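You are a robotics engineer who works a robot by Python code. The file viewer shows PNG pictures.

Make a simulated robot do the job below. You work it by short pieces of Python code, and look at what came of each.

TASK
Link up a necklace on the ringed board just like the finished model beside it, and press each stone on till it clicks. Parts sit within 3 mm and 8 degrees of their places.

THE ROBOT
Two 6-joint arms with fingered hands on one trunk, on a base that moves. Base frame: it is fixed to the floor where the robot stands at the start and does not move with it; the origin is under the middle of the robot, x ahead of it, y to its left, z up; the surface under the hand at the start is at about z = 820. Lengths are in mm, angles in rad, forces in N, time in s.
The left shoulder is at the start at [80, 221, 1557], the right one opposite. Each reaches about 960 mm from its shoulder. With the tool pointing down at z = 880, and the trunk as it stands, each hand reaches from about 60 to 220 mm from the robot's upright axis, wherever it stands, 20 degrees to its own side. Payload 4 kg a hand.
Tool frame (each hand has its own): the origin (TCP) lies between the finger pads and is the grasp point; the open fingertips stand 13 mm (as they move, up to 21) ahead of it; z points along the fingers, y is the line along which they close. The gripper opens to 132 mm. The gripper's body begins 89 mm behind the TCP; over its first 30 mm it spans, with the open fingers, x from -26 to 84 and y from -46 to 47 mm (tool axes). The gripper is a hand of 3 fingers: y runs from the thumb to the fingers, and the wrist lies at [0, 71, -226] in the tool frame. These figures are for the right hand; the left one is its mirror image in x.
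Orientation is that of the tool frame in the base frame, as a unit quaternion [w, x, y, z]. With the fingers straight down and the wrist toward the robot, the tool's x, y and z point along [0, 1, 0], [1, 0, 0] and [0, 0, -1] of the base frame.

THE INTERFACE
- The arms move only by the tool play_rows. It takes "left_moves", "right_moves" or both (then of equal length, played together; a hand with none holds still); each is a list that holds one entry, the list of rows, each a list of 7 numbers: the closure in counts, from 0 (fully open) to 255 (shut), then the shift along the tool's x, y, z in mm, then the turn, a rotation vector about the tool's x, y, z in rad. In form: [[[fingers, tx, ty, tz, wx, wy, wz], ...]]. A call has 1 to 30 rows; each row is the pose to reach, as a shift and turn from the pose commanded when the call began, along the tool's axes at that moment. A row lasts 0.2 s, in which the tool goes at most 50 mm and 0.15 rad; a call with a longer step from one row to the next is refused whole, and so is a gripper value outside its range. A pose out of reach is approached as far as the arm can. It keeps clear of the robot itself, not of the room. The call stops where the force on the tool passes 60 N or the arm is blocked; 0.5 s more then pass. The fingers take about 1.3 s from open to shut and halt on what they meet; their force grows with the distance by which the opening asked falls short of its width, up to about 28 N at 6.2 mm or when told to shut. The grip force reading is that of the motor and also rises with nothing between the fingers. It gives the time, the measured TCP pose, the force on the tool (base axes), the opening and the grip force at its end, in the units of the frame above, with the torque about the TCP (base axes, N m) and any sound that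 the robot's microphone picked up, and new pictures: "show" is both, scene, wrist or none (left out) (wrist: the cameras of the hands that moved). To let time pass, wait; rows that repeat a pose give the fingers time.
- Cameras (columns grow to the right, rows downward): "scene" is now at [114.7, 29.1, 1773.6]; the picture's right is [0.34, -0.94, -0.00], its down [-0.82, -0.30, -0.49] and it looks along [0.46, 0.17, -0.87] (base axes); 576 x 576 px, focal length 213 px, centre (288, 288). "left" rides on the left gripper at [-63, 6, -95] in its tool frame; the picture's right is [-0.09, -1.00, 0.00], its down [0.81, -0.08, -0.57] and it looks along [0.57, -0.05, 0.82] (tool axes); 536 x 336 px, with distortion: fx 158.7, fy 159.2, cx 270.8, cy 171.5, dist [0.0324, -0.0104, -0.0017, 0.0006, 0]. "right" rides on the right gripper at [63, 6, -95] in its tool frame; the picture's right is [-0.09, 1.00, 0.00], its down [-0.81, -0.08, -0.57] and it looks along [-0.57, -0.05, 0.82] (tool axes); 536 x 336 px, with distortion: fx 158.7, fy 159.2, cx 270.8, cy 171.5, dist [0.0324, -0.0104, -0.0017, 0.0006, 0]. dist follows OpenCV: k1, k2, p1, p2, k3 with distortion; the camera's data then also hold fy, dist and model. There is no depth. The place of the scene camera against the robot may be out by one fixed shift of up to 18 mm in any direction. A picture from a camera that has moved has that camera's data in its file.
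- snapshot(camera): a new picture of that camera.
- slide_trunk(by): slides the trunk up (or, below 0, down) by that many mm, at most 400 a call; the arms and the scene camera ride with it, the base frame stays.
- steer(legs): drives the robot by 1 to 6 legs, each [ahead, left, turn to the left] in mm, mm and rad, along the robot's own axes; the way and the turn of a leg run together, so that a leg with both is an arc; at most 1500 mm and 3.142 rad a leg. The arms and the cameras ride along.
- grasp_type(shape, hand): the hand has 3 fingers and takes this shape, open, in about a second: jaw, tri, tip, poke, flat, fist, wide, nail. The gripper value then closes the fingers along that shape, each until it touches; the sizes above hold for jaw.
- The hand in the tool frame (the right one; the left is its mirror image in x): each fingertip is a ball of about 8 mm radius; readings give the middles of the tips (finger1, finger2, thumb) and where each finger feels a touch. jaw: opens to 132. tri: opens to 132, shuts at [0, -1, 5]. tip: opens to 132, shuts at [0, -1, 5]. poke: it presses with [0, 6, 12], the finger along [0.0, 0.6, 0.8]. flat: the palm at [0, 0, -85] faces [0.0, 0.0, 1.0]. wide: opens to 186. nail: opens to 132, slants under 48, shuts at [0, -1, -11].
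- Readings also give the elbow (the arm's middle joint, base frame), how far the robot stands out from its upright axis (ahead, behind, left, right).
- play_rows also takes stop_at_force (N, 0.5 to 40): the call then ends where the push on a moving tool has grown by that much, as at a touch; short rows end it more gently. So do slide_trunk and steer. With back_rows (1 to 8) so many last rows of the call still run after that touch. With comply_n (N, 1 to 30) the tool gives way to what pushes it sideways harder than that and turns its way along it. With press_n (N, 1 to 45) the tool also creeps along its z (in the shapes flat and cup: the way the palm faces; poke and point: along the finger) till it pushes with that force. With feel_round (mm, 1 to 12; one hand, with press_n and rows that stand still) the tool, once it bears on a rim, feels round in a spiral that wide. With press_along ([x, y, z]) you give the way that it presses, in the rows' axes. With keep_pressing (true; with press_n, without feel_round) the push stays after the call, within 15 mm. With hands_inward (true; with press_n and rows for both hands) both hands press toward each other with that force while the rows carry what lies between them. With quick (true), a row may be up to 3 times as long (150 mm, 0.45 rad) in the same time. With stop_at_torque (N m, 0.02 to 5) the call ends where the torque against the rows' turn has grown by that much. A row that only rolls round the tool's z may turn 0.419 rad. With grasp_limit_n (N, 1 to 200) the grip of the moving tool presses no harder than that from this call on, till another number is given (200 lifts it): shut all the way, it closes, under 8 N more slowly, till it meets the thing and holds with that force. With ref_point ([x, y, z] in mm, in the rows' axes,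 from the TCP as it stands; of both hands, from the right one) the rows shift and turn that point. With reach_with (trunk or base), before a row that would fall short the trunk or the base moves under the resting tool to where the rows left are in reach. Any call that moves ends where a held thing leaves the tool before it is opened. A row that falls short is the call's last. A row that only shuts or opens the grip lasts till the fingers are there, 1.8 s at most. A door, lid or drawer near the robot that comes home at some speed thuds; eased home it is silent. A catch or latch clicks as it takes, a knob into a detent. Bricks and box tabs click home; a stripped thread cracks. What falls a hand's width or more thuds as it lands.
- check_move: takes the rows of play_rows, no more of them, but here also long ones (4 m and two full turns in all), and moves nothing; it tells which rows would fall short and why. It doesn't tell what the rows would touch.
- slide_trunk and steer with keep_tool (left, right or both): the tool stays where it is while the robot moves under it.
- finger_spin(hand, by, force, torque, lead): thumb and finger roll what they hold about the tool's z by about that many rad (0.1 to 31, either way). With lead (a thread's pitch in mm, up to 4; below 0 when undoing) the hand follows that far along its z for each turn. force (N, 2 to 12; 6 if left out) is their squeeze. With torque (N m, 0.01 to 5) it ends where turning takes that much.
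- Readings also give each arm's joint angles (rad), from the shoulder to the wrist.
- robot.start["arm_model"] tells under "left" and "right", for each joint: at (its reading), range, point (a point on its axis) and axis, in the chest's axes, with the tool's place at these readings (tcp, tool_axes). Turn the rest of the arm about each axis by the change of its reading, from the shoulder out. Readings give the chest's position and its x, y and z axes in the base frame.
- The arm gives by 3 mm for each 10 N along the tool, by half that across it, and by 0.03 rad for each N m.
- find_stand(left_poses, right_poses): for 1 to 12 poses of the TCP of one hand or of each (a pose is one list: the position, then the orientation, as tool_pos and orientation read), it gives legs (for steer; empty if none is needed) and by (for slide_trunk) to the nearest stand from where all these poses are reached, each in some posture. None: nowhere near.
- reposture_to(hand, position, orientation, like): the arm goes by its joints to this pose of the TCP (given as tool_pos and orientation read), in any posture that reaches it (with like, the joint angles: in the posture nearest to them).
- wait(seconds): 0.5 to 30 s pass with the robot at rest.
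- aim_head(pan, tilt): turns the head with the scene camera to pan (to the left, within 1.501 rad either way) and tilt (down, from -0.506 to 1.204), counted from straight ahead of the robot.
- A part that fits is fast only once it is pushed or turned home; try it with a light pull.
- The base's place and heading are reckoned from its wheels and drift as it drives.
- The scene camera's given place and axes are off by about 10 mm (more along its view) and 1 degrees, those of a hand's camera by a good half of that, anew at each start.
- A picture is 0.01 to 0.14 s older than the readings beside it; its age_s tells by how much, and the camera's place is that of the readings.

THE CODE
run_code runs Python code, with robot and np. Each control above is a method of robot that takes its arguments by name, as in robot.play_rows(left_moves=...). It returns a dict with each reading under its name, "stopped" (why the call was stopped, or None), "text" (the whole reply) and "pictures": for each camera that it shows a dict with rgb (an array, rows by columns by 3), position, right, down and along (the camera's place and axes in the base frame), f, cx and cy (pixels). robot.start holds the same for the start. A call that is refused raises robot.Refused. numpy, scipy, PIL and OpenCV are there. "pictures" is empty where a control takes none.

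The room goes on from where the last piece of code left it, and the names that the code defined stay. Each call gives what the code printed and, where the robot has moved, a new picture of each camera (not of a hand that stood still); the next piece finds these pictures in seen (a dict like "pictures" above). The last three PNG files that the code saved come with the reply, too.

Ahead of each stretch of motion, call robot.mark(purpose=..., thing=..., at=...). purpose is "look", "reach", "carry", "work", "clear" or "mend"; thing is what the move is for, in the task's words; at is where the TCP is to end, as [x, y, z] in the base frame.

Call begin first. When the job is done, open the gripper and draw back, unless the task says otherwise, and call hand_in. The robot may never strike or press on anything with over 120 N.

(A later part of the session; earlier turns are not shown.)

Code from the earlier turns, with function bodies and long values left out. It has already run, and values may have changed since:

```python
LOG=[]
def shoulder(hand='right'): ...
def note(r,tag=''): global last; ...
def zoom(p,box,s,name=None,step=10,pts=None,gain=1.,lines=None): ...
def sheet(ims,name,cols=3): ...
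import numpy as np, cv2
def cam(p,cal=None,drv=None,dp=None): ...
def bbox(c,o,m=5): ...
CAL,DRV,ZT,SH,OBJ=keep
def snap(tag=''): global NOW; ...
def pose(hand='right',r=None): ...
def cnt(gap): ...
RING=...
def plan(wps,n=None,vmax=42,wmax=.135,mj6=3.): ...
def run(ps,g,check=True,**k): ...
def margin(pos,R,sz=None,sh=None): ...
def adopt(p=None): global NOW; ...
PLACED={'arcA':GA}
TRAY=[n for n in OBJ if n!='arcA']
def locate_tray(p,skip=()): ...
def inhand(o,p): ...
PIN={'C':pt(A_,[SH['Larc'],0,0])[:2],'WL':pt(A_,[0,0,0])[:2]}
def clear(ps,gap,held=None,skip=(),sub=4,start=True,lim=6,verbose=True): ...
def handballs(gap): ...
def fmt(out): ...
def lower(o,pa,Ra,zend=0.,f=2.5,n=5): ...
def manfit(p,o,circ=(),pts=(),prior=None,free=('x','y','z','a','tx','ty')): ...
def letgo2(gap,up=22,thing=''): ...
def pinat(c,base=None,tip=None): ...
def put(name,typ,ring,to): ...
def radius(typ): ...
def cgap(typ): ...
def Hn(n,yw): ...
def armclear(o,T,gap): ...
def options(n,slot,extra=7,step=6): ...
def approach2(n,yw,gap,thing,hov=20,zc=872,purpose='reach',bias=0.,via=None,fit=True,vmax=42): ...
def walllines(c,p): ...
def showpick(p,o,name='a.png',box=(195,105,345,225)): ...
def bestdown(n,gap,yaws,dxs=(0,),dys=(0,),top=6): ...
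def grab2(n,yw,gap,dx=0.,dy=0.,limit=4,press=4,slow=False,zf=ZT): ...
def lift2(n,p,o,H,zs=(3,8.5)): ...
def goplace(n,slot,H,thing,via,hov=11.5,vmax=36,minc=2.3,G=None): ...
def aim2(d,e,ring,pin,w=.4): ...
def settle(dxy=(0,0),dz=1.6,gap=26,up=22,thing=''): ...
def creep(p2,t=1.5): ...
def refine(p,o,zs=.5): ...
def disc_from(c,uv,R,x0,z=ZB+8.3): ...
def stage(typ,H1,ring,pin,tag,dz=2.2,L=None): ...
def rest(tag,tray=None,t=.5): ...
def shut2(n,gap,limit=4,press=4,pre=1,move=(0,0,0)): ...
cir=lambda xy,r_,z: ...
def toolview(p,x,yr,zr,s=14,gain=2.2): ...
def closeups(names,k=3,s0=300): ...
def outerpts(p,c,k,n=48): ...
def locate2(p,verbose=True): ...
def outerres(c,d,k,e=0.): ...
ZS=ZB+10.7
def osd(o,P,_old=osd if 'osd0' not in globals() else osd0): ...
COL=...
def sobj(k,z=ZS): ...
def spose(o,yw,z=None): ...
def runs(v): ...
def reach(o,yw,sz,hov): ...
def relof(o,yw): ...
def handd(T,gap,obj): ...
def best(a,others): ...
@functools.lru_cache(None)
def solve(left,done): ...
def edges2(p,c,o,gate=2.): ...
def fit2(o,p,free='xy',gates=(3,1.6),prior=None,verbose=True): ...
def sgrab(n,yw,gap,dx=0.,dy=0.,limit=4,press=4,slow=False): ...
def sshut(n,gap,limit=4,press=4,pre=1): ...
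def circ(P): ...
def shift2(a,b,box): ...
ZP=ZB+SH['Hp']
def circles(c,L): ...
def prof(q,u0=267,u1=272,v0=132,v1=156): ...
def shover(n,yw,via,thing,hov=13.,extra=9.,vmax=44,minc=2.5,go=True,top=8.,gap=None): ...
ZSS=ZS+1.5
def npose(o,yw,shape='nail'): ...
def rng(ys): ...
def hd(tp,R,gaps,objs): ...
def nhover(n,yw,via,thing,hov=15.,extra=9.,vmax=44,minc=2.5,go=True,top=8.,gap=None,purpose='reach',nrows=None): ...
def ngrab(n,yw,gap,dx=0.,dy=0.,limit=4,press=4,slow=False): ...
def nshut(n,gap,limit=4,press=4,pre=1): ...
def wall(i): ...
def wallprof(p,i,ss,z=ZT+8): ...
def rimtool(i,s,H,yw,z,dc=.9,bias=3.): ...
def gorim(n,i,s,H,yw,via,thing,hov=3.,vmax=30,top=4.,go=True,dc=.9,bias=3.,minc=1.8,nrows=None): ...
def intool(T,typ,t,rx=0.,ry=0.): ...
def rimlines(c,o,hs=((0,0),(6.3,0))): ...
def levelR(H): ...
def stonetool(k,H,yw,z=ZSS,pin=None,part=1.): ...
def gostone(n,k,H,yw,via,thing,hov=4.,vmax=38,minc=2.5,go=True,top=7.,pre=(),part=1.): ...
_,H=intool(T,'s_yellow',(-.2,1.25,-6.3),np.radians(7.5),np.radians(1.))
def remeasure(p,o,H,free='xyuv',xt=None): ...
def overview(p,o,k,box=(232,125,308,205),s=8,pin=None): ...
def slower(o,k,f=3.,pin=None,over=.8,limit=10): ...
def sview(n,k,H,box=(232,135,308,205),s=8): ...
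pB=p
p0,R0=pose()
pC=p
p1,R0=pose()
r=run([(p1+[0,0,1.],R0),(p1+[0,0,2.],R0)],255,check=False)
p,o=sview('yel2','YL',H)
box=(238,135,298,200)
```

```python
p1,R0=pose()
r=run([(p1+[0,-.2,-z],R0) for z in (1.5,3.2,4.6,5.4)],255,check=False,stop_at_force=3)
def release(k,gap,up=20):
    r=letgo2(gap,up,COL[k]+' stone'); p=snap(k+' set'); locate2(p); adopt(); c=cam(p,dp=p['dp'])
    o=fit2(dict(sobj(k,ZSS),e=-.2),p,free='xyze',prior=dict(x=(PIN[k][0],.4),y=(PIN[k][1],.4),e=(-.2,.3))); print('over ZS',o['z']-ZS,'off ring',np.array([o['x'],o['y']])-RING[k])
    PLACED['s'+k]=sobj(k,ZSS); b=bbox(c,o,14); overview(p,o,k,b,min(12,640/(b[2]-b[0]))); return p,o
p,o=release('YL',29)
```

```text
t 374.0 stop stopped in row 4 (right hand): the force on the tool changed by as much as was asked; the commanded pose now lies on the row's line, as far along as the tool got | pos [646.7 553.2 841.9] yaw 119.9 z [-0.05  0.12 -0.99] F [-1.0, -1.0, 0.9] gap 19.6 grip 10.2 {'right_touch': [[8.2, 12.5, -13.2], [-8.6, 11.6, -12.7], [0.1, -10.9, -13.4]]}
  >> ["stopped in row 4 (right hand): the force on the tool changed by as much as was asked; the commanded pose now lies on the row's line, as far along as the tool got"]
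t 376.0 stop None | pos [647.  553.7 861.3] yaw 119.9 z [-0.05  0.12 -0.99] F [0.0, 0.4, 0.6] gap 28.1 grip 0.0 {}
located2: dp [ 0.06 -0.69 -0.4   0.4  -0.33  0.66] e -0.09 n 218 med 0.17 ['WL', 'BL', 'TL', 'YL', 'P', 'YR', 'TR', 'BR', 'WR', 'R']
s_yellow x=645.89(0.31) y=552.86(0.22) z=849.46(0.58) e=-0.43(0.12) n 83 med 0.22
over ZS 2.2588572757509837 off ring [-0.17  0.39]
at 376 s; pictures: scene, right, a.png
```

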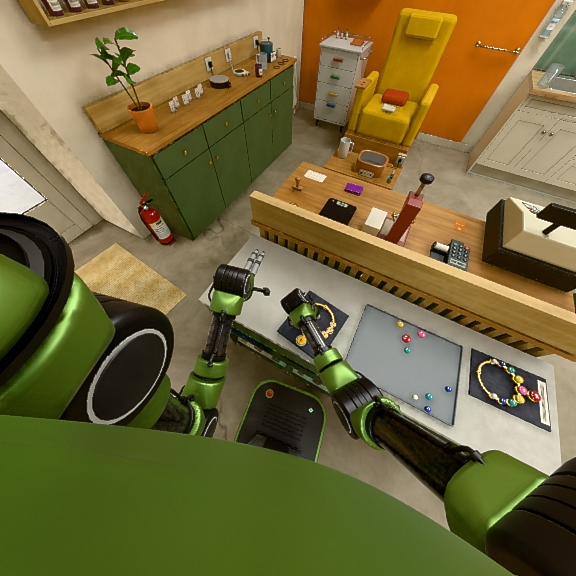

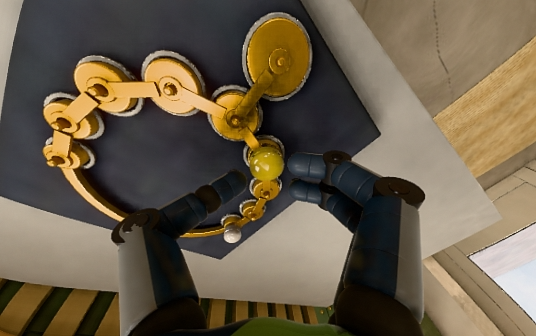

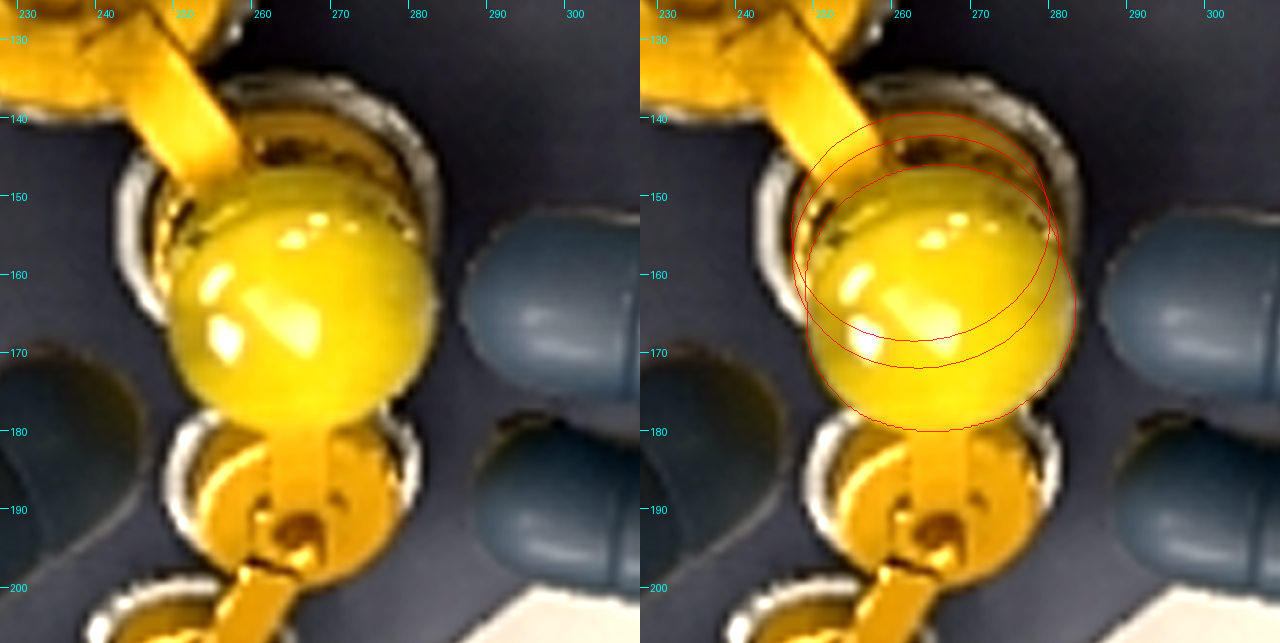

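```python
ZSS=ZS+2.3
for k in ('WL','YL'): PLACED['s'+k]=sobj(k,ZSS)
def pickrange(n,ys,extra=8):
    o=OBJ[n]; g0=cgap(o['typ'])[0]
    for yw in ys:
        tp,R=npose(o,yw); D=hd(tp,R,[g0,g0+extra],{m:OBJ[m] for m in TRAY if m!=n}); print('  ',yw,[float(v) for v in margin(tp,R)],{k:round(float(v),1) for k,v in D.items() if v<6})
def placerange(k,ys,deep=(0,2.5),op=5):
    g0=cgap('s_'+COL[k])[0]
    for yw in ys:
        s='  %d '%yw
        for d in deep:
            tp,R=npose(sobj(k,ZSS-d),yw); D=hd(tp,R,[g0-1.5,g0+op],PLACED); s+=str({k:round(float(v),1) for k,v in D.items() if v<4})+' | '
        print(s,[float(v) for v in margin(tp,R)],[float(v) for v in margin(tp+[0,0,20],R)])
print(TRAY); pickrange('blue1',range(-10,60,10)); placerange('BL',range(90,125,5)); print(shoulder())
```

```text
['pink', 'red', 'yel1', 'teal2', 'blue2', 'white2', 'blue1', 'teal1']
   -10 [13.9, 140.3, 20.0] {}
   0 [16.0, 132.1, 25.0] {}
   10 [18.8, 123.9, 31.0] {}
   20 [22.3, 115.8, 39.0] {}
   30 [26.6, 107.8, 46.0] {'rim': 3.5}
   40 [31.4, 99.9, 54.0] {'rim': 0.7}
   50 [36.8, 91.9, 63.0] {'rim': -1.0}
  90 {} | {} |  [-9.0, -9.0, -2.328478695831677] [19.1, 126.7, 10.0]
  95 {} | {'L1': 3.3} |  [28.1, 127.2, 1.0] [20.0, 122.2, 14.0]
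  100 {} | {'L1': 2.5} |  [27.5, 121.9, 5.0] [21.3, 117.8, 18.0]
  105 {'L1': 3.7} | {'L3': 4.0, 'L1': 1.6} |  [28.1, 117.2, 9.0] [22.8, 113.5, 22.0]
  110 {'L1': 3.1} | {'L3': 3.3, 'L1': 0.9} |  [29.3, 112.7, 13.0] [24.5, 109.2, 26.0]
  115 {'L1': 2.6, 'sWL': 2.4} | {'L3': 2.5, 'L1': 0.3, 'sWL': 2.4} |  [30.8, 108.3, 18.0] [26.5, 104.9, 31.0]
  120 {'L1': 2.3, 'sWL': 0.7} | {'L3': 1.9, 'L1': -0.1, 'sWL': 0.4} |  [32.7, 103.9, 22.0] [28.7, 100.6, 35.0]
[ 284.91  275.19 1532.26]
at 376 s; pictures: none, as the robot has not moved
```

```python
def nhover(n,yw,via,thing,hov=15.,extra=9.,vmax=44,minc=2.5,go=True,top=8.,gap=None,purpose='reach',nrows=None,trunk=0,off=(0,0)):
    o=OBJ[n]; g,Rg=npose(o,yw); gap=gap or cgap(o['typ'])[0]+extra; tp=g+[off[0],off[1],hov]
    via=[(np.array(a,float) if a[0]>100 else g+a,yw if b=='e' else b) for a,b in via]
    ps=plan(via+[(tp+[0,0,top-trunk],yw)],n=nrows,mj6=2.,wmax=.135,vmax=vmax)
    if not trunk: ps+=[(tp+[0,0,top*.3],Rg),(tp,Rg)]
    out=clear(ps,gap,verbose=False); print(len(ps),'rows gap %.1f'%gap,fmt(out),'| down',fmt(clear([(tp,Rg),(g,Rg)],gap,start=False,verbose=False)),'to',g,yw,margin(g,Rg))
    if any(v[0]<minc and v[1]>.6 for v in out.values()): raise RuntimeError('too close')
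    if not go: return ps
    robot.mark(purpose=purpose,thing=thing,at=list(g)); r=run(ps,cnt(gap))
    if trunk: r=note(robot.slide_trunk(by=trunk)); print(r['chest position'] if 'chest position' in r else shoulder())
    p=snap(n+' hover'); locate_tray(p,[n]); adopt(); o=fit2(dict(o,e=-.2),p,free='xye',prior=dict(e=(-.2,.3))); print('moved',o['x']-OBJ[n]['x'],o['y']-OBJ[n]['y'],'| off',pose()[0]-npose(o,yw)[0]); OBJ[n]=o
    showpick(p,o); return p,o,gap
p,o,gap=nhover('blue1',20,[((640,470,872),None),((600,60,866),None)],'blue stone',top=0.,trunk=-17,hov=17)
```

```text
16 rows gap 24.8 {'hand-sYL': (5.1, 0.0)} | down {'hand-blue1': (4.0, 1.0)} to [585.2  -67.92 822.51] 20 (np.float64(22.3), np.float64(115.8), 39)
ik err max 0.0 qmin [-0.74 -0.06  0.    1.05 -0.64 -1.8  -1.29] qmax [ 0.7   0.32  0.    1.57 -0.56 -1.62 -1.06] end [ 0.7   0.32  0.    1.05 -0.61 -1.72 -1.06]
t 380.3 stop None | pos [585.5 -69.2 858.1] yaw 19.8 z [ 0.  0. -1.] F [-0.2, 0.4, 0.5] gap 24.0 grip 0.1 {}
t 381.1 stop None | pos [584.2 -68.  840.5] yaw 19.8 z [ 0.  0. -1.] F [0.1, -0.6, 0.0] gap 24.0 grip 0.1 {}
[217.0, 495.9, 1515.2]
located: dp [-0.17  0.36  0.23 -0.24 -0.19  0.13] n 86 med 0.04 []
s_blue x=586.57(0.09) y=-67.39(0.08) e=-0.01(0.07) n 70 med 0.13
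moved -0.25350277162749535 -0.0613324695428048 | off [-0.09  0.95 18.44]
at 381 s; pictures: scene, right, left, a.png
```

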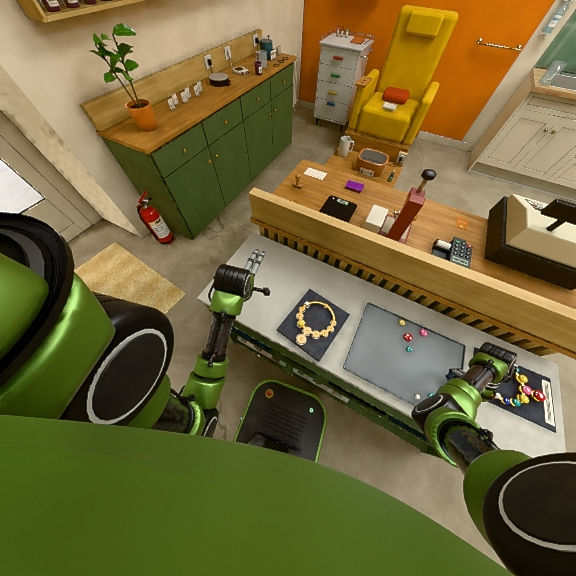

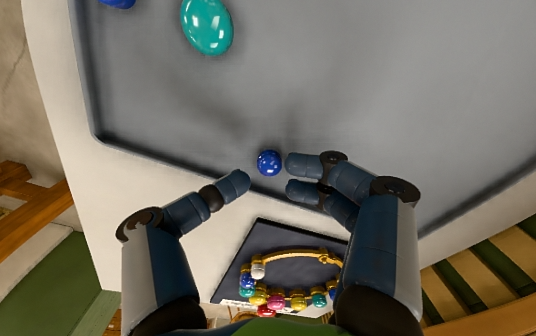

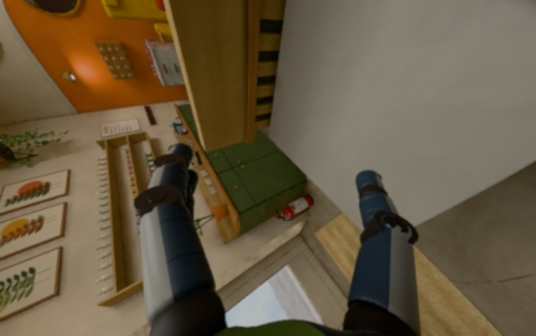

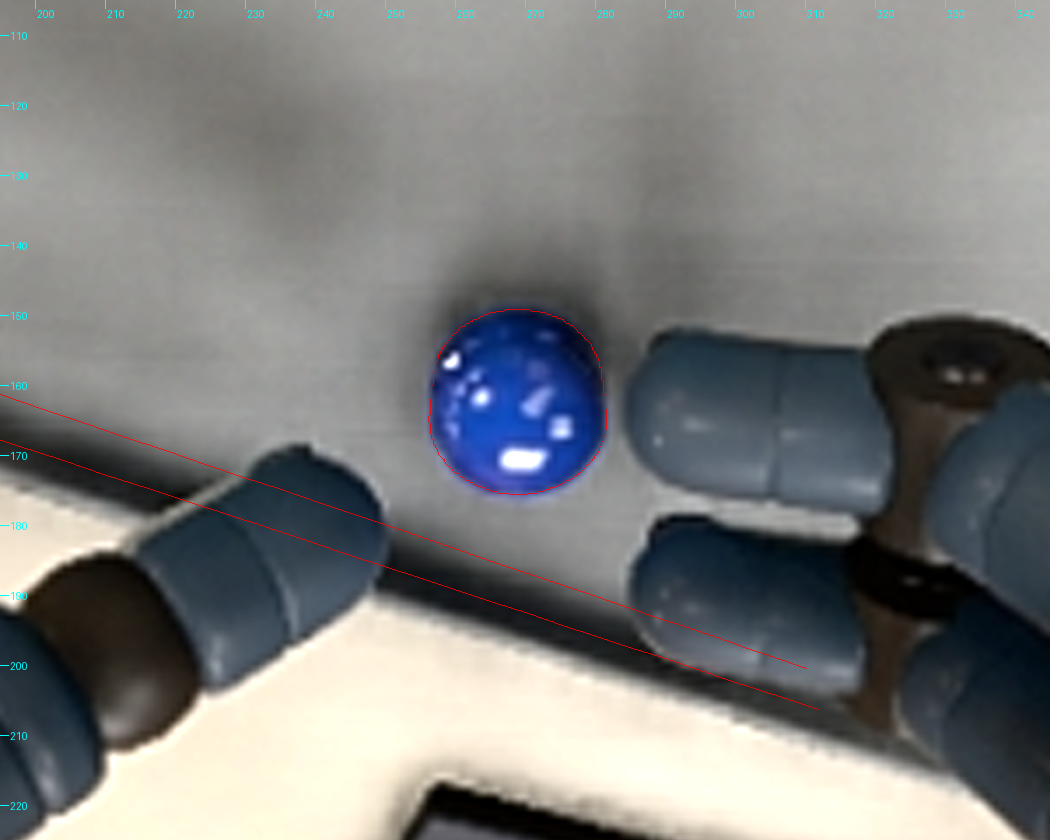

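```python
zoom(p,(215,235,360,325),8,'m.png',gain=1.2)
p,o,H=ngrab('blue1',20,gap,limit=5,press=3)
```

```text
t 382.3 stop None | pos [584.6 -69.3 822.1] yaw 20.3 z [-0.01 -0.   -1.  ] F [-0.4, -0.5, 1.3] gap 24.4 grip 0.0 {'right_touch': [None, None, [0.3, -19.6, -1.8]]}
t 383.7 stop None | pos [587.1 -69.2 822. ] yaw 20.4 z [-0.01 -0.   -1.  ] F [-0.4, -0.4, 2.0] gap 13.4 grip 5.8 {'right_touch': [[7.1, 9.1, -6.1], [-6.5, 8.4, -5.5], [0.7, -10.2, -9.2]]}
[[12.1, 14.2, -10.8], [-12.5, 13.2, -10.7], [-0.2, -16.2, -13.0]] (array([0.3 , 1.28]), np.float64(17.491396894582618))
located: dp [-0.84  0.78 -0.01 -0.42 -0.47  0.14] n 64 med 0.05 []
s_blue x=586.61(0.14) y=-67.98(0.09) e=0.13(0.10) n 43 med 0.16
in hand [-0.41  1.44 -2.72]
t 384.7 stop None | pos [585.2 -69.8 832.4] yaw 20.4 z [-0.01 -0.   -1.  ] F [0.4, 0.0, 0.0] gap 13.4 grip 4.6 {'right_touch': [[7.1, 8.4, -7.0], [-6.1, 8.5, -7.0], [0.7, -9.3, -9.1]]}
[[12.1, 14.2, -10.8], [-12.5, 13.2, -10.7], [-0.2, -16.2, -13.0]] (array([0.3 , 1.28]), np.float64(17.491396894582618))
located: dp [-0.19  0.57 -0.32 -0.33 -0.07  0.11] n 63 med 0.06 []
s_blue x=585.91(0.13) y=-68.21(0.10) n 42 med 0.21
lifted [-0.42  1.15 -2.72]
at 385 s; pictures: scene, right, m.png, a.png
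```

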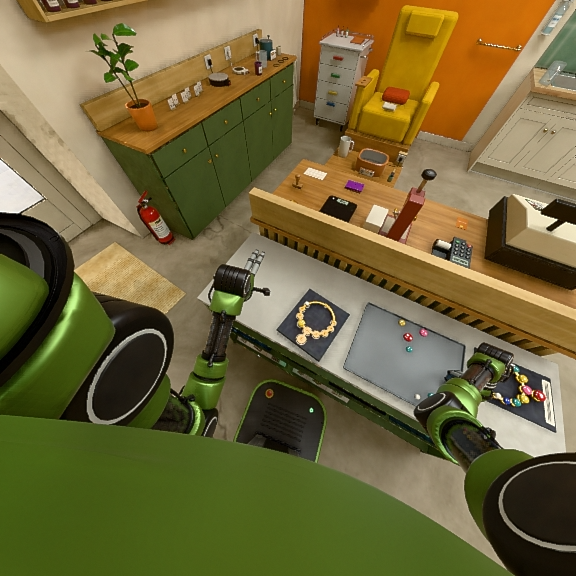

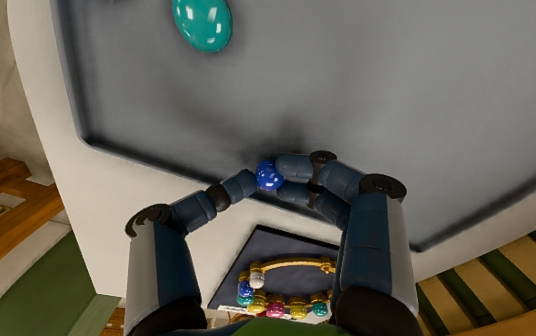

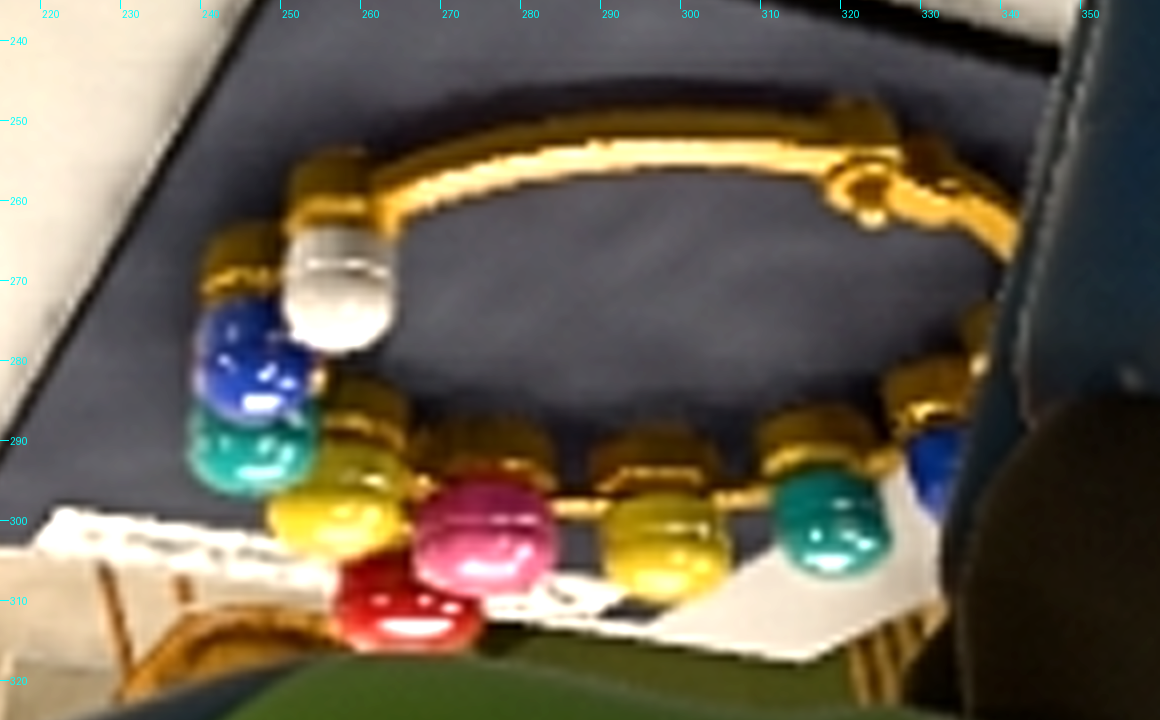

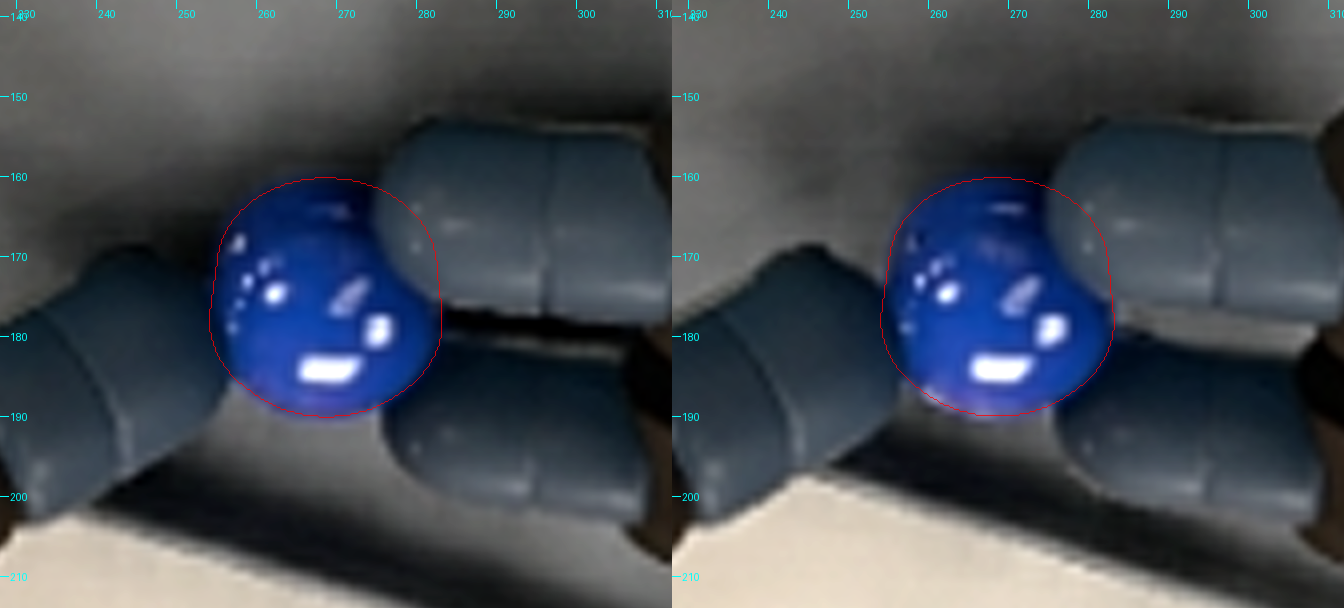

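```python
pL=LOG[-1]; H=(np.array([-.1,1.3,-2.8]),H[1])
p,o=gorim('blue1',1,139,H,95,[((600,10,833),None),((640,220,836),None)],'blue stone',hov=9,top=0.,vmax=36,bias=1.5)
box=(240,148,300,200); sheet([zoom(pL,box,11,gain=1.3),zoom(p,box,11,gain=1.3)],'a.png')
o1=fit2(dict(o,e=.1),p,free='xy'); print(inhand(o1,p)[0])
```

```text
14 rows {} to [663.34 318.12 839.71] 95 (np.float64(21.8), np.float64(95.5), 129)
ik err max 0.0 qmin [-0.32 -0.01  0.    1.07 -0.68 -1.7  -1.33] qmax [ 0.66  0.29  0.    1.46 -0.62 -1.62 -1.07] end [-0.32  0.03  0.    1.42 -0.68 -1.62 -1.33]
t 388.5 stop None | pos [666.5 317.5 838.9] yaw 94.8 z [ 0.  0. -1.] F [-0.4, 0.8, 0.1] gap 13.4 grip 5.9 {'right_touch': [[6.9, 9.2, -6.8], [-7.3, 8.9, -7.1], [0.7, -9.1, -9.8]]}
located: dp [-0.45 -0.3  -0.06  0.06 -0.54  0.83] n 162 med 0.10 []
stone d 2.3 over rim 8.4 tips [[12.1, 14.2, -10.8], [-12.5, 13.2, -10.7], [-0.2, -16.2, -13.0]]
s_blue x=664.91(0.08) y=319.28(0.11) n 43 med 0.13
[-0.22  1.53 -2.8 ]
at 388 s; pictures: scene, right, a.png
```

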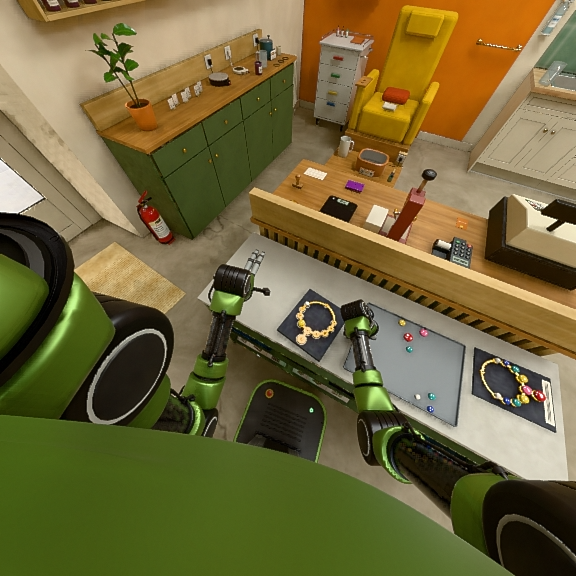

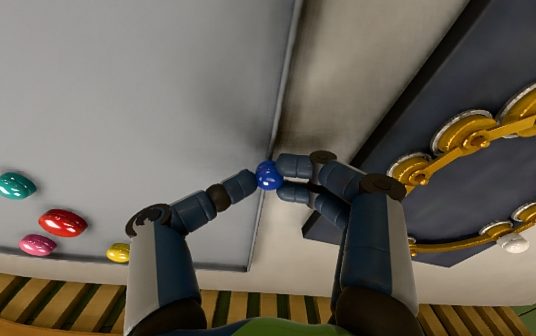

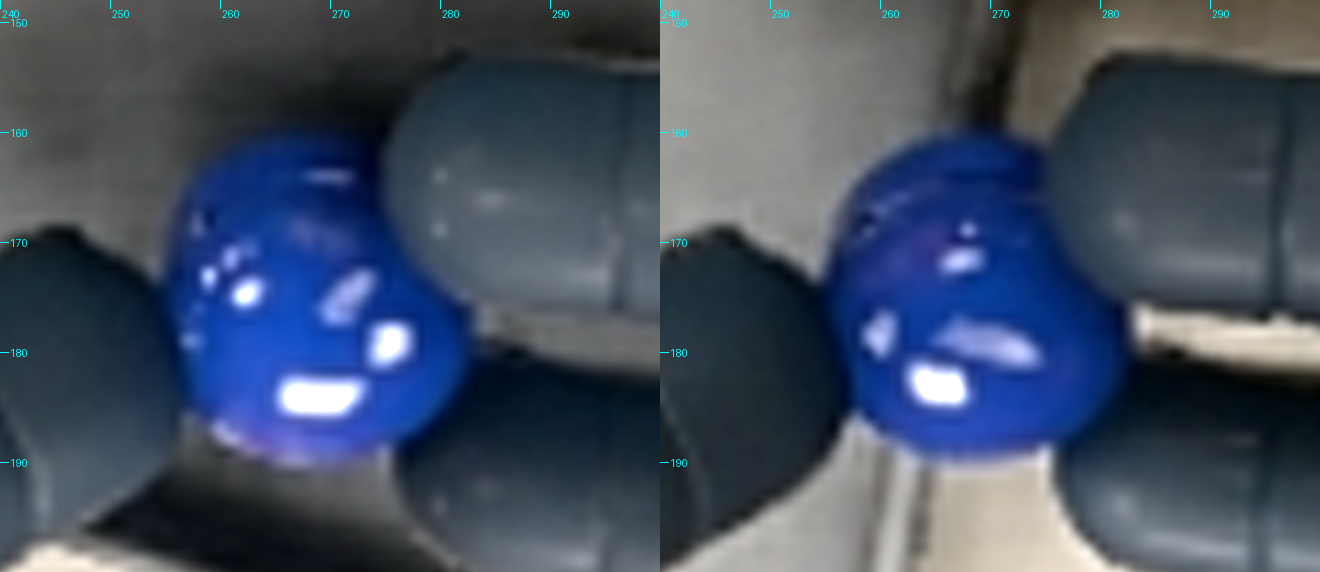

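```python
H=(np.array([-.1,1.45,-2.8]),H[1])
p,o=gostone('blue1','BL',H,100,[((680,385,856),None),((690,450,861),None),((-3,-26,8),'e')],'blue stone',vmax=36,hov=4.5)
o1,h=remeasure(p,o,H,free='xy')
overview(p,o,'BL',box=(238,135,298,200),s=11); print(RING['BL'],PIN['BL'])
```

```text
11 rows {'held-L3': (5.3, 11.0)} to [713.   566.99 855.64] 100 (np.float64(19.3), np.float64(117.0), 22)
  seated {'hand-L3': (5.9, 0.0), 'hand-L1': (4.1, 0.0)} | open {} (np.float64(21.7), np.float64(118.6), 15)
ik err max 0.1 qmin [-0.74  0.06  0.    0.69 -0.67 -1.76 -1.32] qmax [-0.36  0.57  0.    1.41 -0.59 -1.65 -0.96] end [-0.74  0.57  0.    0.69 -0.59 -1.66 -0.96]
t 391.0 stop None | pos [715.  566.7 856.1] yaw 100.1 z [-0.   -0.01 -1.  ] F [-0.1, 0.0, 0.1] gap 12.6 grip 4.7 {'right_touch': [[6.7, 9.1, -6.4], [-6.8, 7.9, -5.7], [2.1, -9.6, -9.9]]}
located2: dp [-0.21 -0.87  0.14  0.3  -0.32  0.74] e -0.02 n 146 med 0.15 ['C', 'BL', 'TL', 'YL', 'P', 'YR', 'TR', 'BR', 'WR']
stone off pin [ 0.75 -1.04] over tip 4.5 tips [[12.1, 14.2, -10.8], [-12.5, 13.2, -10.7], [0.2, -15.8, -12.5]]
s_blue x=713.62(0.09) y=567.14(0.17) e=0.04(0.10) n 42 med 0.26
in hand [-0.07  1.19 -2.8 ] axis [ 0.   -0.01 -1.  ] was [-0.1   1.45 -2.8 ] [ 0.   -0.01 -1.  ]
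[712.77 568.17] [712.85 568.45]
at 391 s; pictures: scene, right, a.png
```

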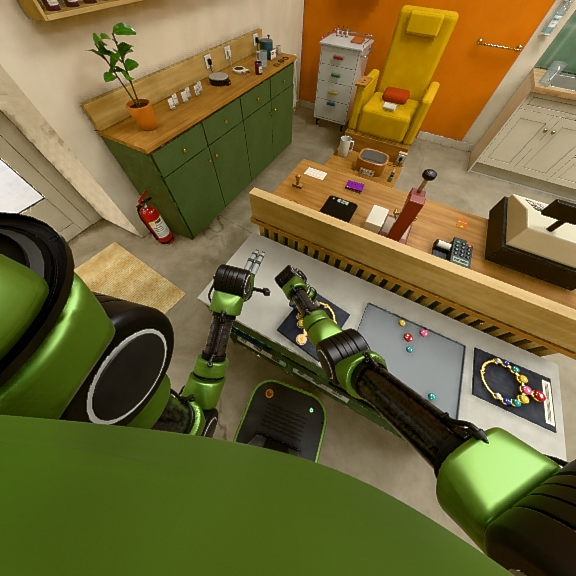

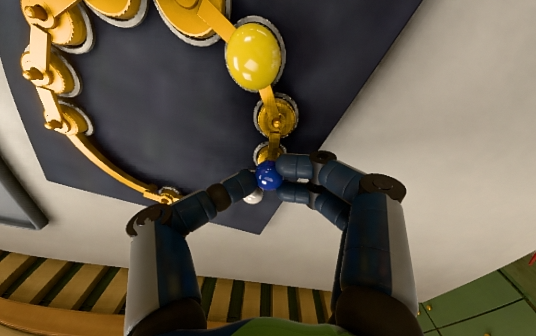

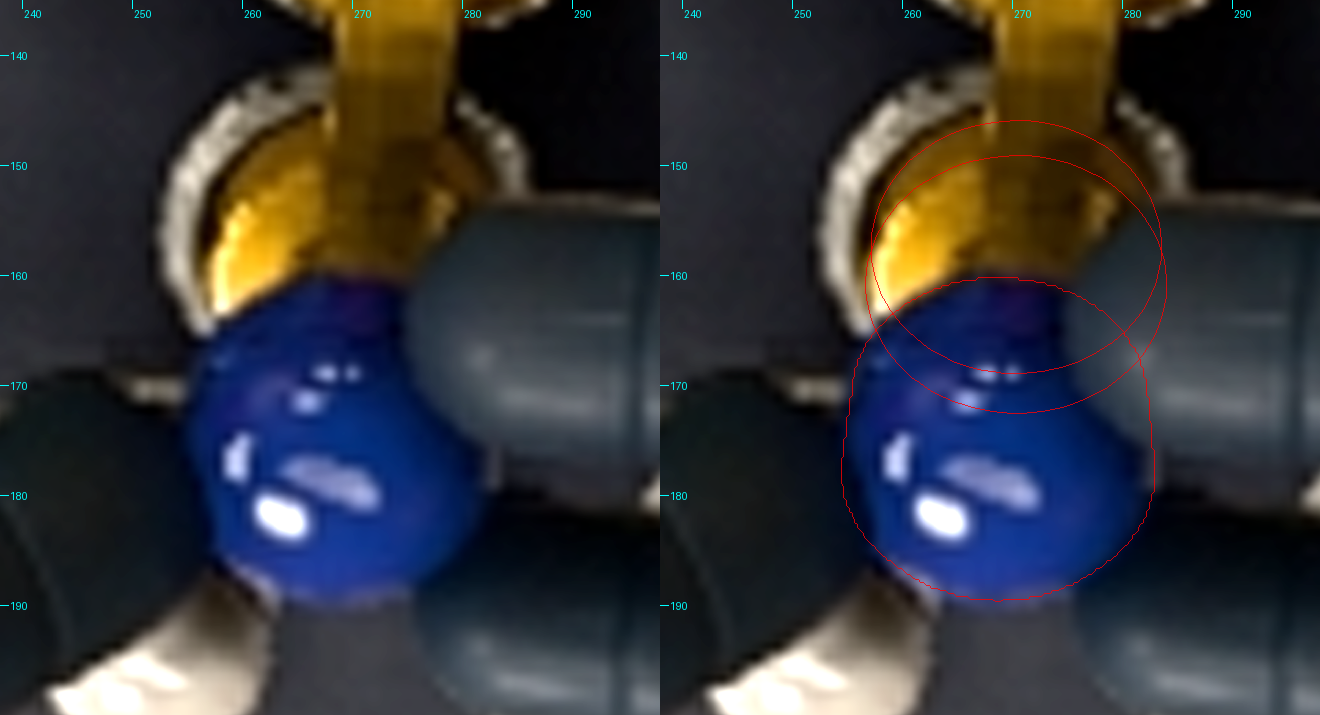

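```python
def spress(o,k,f=7.,pin=None,over=3.,limit=5):
    p0,R0=pose(); d=(PIN[k] if pin is None else np.array(pin))-[o['x'],o['y']]; h=o['z']-ZP; dz=o['z']-ZSS+over
    zs=[min(h*.25,1.2),h*.8]+list(np.linspace(h*.8,dz,6)[1:])
    ps=[(p0+[d[0],d[1],-z],R0) for z in zs]
    robot.mark(purpose='work',thing=COL[k]+' stone',at=list(ps[-1][0]+[0,0,over]))
    return run(ps,255,check=False,stop_at_force=f,grasp_limit_n=limit)
r=spress(o,'BL'); print(r['right_moment'])
p,o=sview('blue1','BL',H,box=(238,140,298,200),s=11)
```

```text
t 393.2 stop None | pos [712.3 568.6 845.3] yaw 100.1 z [ 0. -0. -1.] F [-1.7, -1.3, 5.8] gap 13.3 grip 4.9 {'right_touch': [[6.0, 8.9, -5.9], [-7.5, 7.6, -5.9], [0.8, -9.7, -10.1]], 'heard': 'snap'}
  >> ['heard: snap']
[0.04, -0.04, 0.02]
located2: dp [ 0.7  -0.93 -0.28 -0.26  0.3   0.04] e -0.04 n 149 med 0.18 ['C', 'WL', 'BL', 'TL', 'YL', 'P', 'YR', 'TR', 'BR', 'WR']
stone off pin [-0.48  0.39] over seat -1.8 tips [[12.1, 14.2, -10.8], [-12.5, 13.2, -10.7], [0.2, -15.8, -12.5]]
at 393 s; pictures: scene, right, a.png
```

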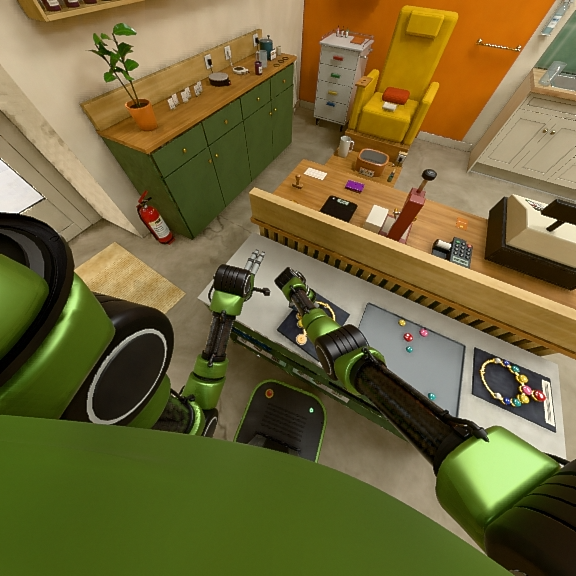

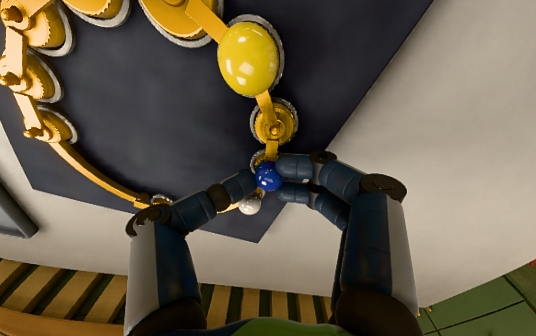

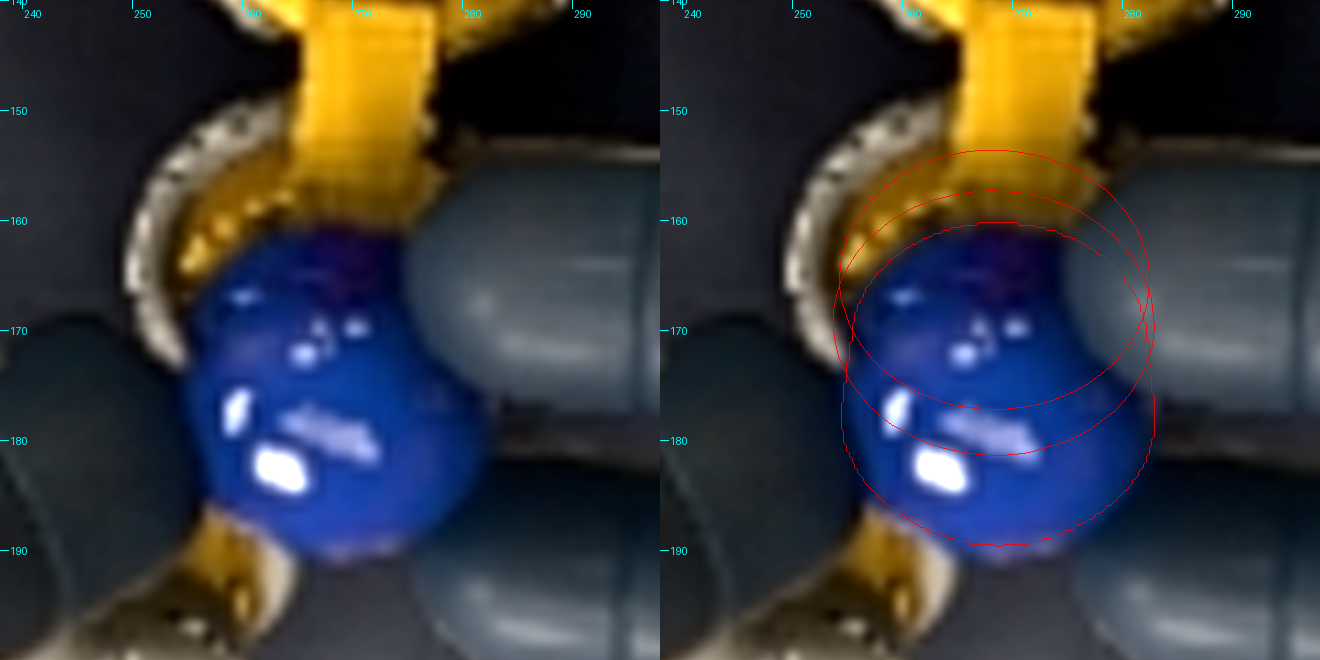

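```python
def letgo2(gap,up=22,thing=''):
    p0,R0=pose(); robot.mark(purpose='clear',thing=thing,at=list(p0+[0,0,up]))
    return run([(p0+[0,0,1.2],R0),(p0+[0,0,2.8],R0),(p0+[0,0,up*.5],R0),(p0+[0,0,up],R0)],cnt(gap),check=False)
p,o=release('BL',22,up=22)
pickrange('teal2',range(10,125,10)); placerange('TL',range(80,135,10),deep=(0,1.5))
```

```text
t 394.5 stop None | pos [712.6 567.6 864.8] yaw 100.1 z [-0.   -0.01 -1.  ] F [0.2, 0.4, -0.9] gap 22.3 grip 0.0 {}
located2: dp [-0.6  -0.3  -0.04 -0.29 -0.18  0.17] e -0.08 n 175 med 0.17 ['C', 'WL', 'BL', 'TL', 'YL', 'P', 'YR', 'TR', 'BR', 'WR']
s_blue x=712.70(0.38) y=568.74(0.11) z=847.63(0.63) e=0.13(0.11) n 63 med 0.17
over ZS 0.4299996102295154 off ring [-0.07  0.58]
   10 [9.0, 120.6, 102.0] {'blue2': 2.1}
   20 [13.4, 112.7, 108.0] {}
   30 [18.4, 105.0, 115.0] {}
   40 [24.0, 97.4, 123.0] {}
   50 [29.9, 89.9, 130.0] {}
   60 [36.3, 82.1, 137.0] {}
   70 [42.9, 74.0, 144.0] {}
   80 [49.7, 65.1, 151.0] {'white2': 2.0}
   90 [56.4, 55.1, 157.0] {'white2': -0.3}
   100 [62.7, 43.5, 161.0] {'white2': 0.5}
   110 [68.1, 29.8, 165.0] {'white2': 4.1}
   120 [72.0, 13.7, 167.0] {'white2': 0.7}
  80 {} | {} |  [10.7, 134.6, 23.0] [6.1, 132.5, 36.0]
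  90 {} | {} |  [13.2, 126.0, 29.0] [9.1, 123.6, 42.0]
  100 {} | {} |  [16.4, 117.5, 37.0] [12.7, 115.0, 49.0]
  110 {} | {} |  [20.4, 109.1, 45.0] [17.0, 106.6, 58.0]
  120 {} | {} |  [25.0, 100.9, 53.0] [21.8, 98.4, 66.0]
  130 {'sYL': 2.4} | {'L4': 4.0, 'sYL': 2.4} |  [30.1, 92.7, 62.0] [27.1, 90.2, 75.0]
at 395 s; pictures: scene, right, a.png
```

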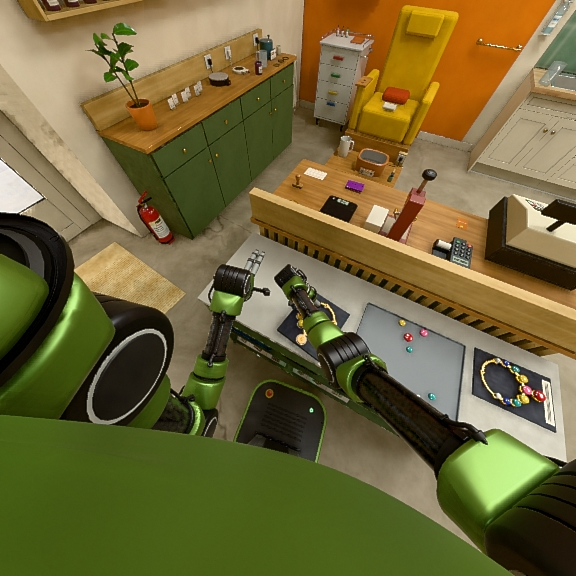

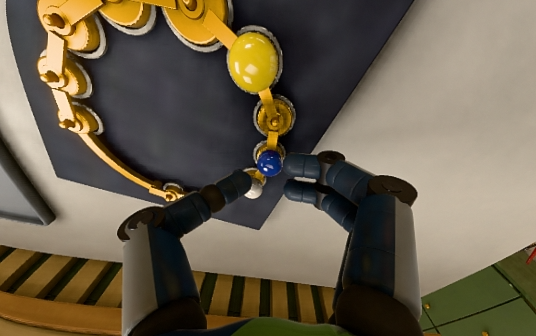

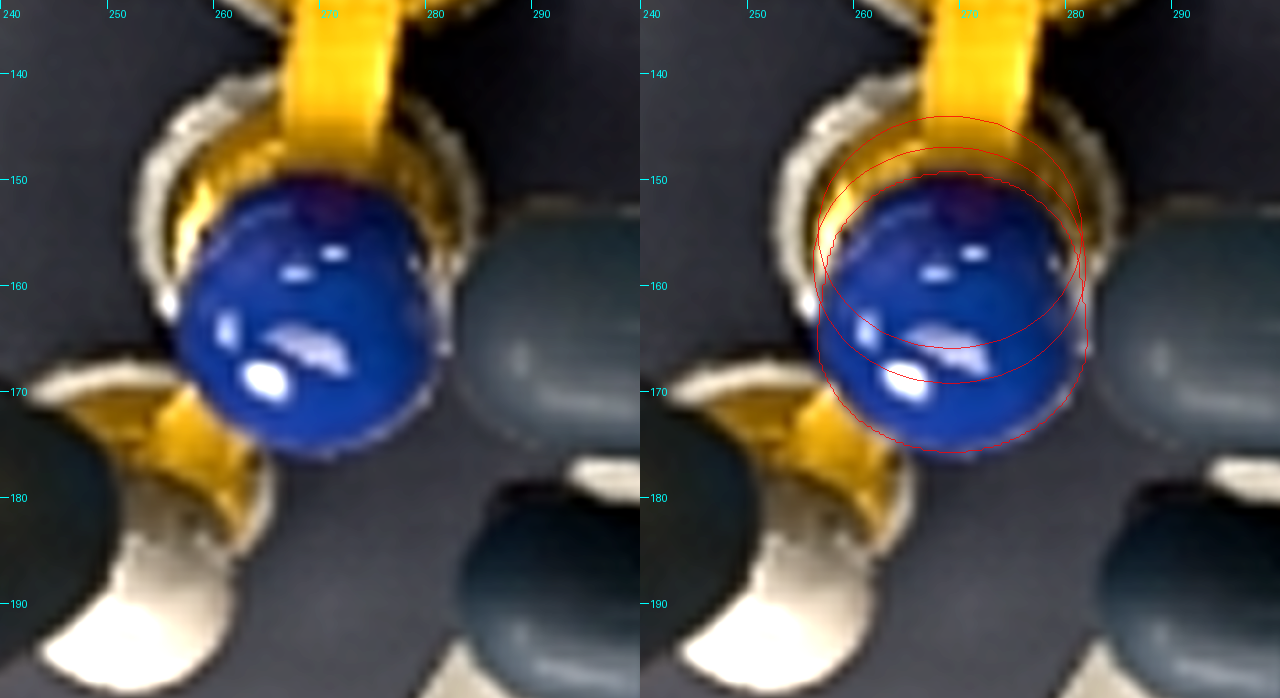

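```python
p,o,gap=nhover('teal2',62,[((690,500,871),None),((565,100,858),None)],'teal stone')
```

```text
17 rows gap 28.4 {} | down {'hand-teal2': (4.0, 1.0)} to [534.19   2.9  822.51] 62 (np.float64(37.6), np.float64(80.5), 139)
ik err max 0.1 qmin [-0.72 -0.16  0.    0.92 -0.7  -1.86 -1.64] qmax [ 0.62  0.46  0.    1.69 -0.59 -1.39 -1.02] end [ 0.62 -0.07  0.    1.53 -0.7  -1.39 -1.62]
t 398.7 stop None | pos [536.4   4.2 838.4] yaw 61.9 z [ 0.01 -0.   -1.  ] F [0.7, 0.6, -0.7] gap 28.4 grip 0.1 {}
located: dp [-0.87 -0.07  0.37  0.08 -0.28  0.03] n 126 med 0.11 []
s_teal x=535.04(0.07) y=4.31(0.08) e=0.04(0.06) n 82 med 0.11
moved 0.14197936867208227 0.08823542252257877 | off [ 0.68  0.88 16.43]
at 399 s; pictures: scene, right, a.png
```

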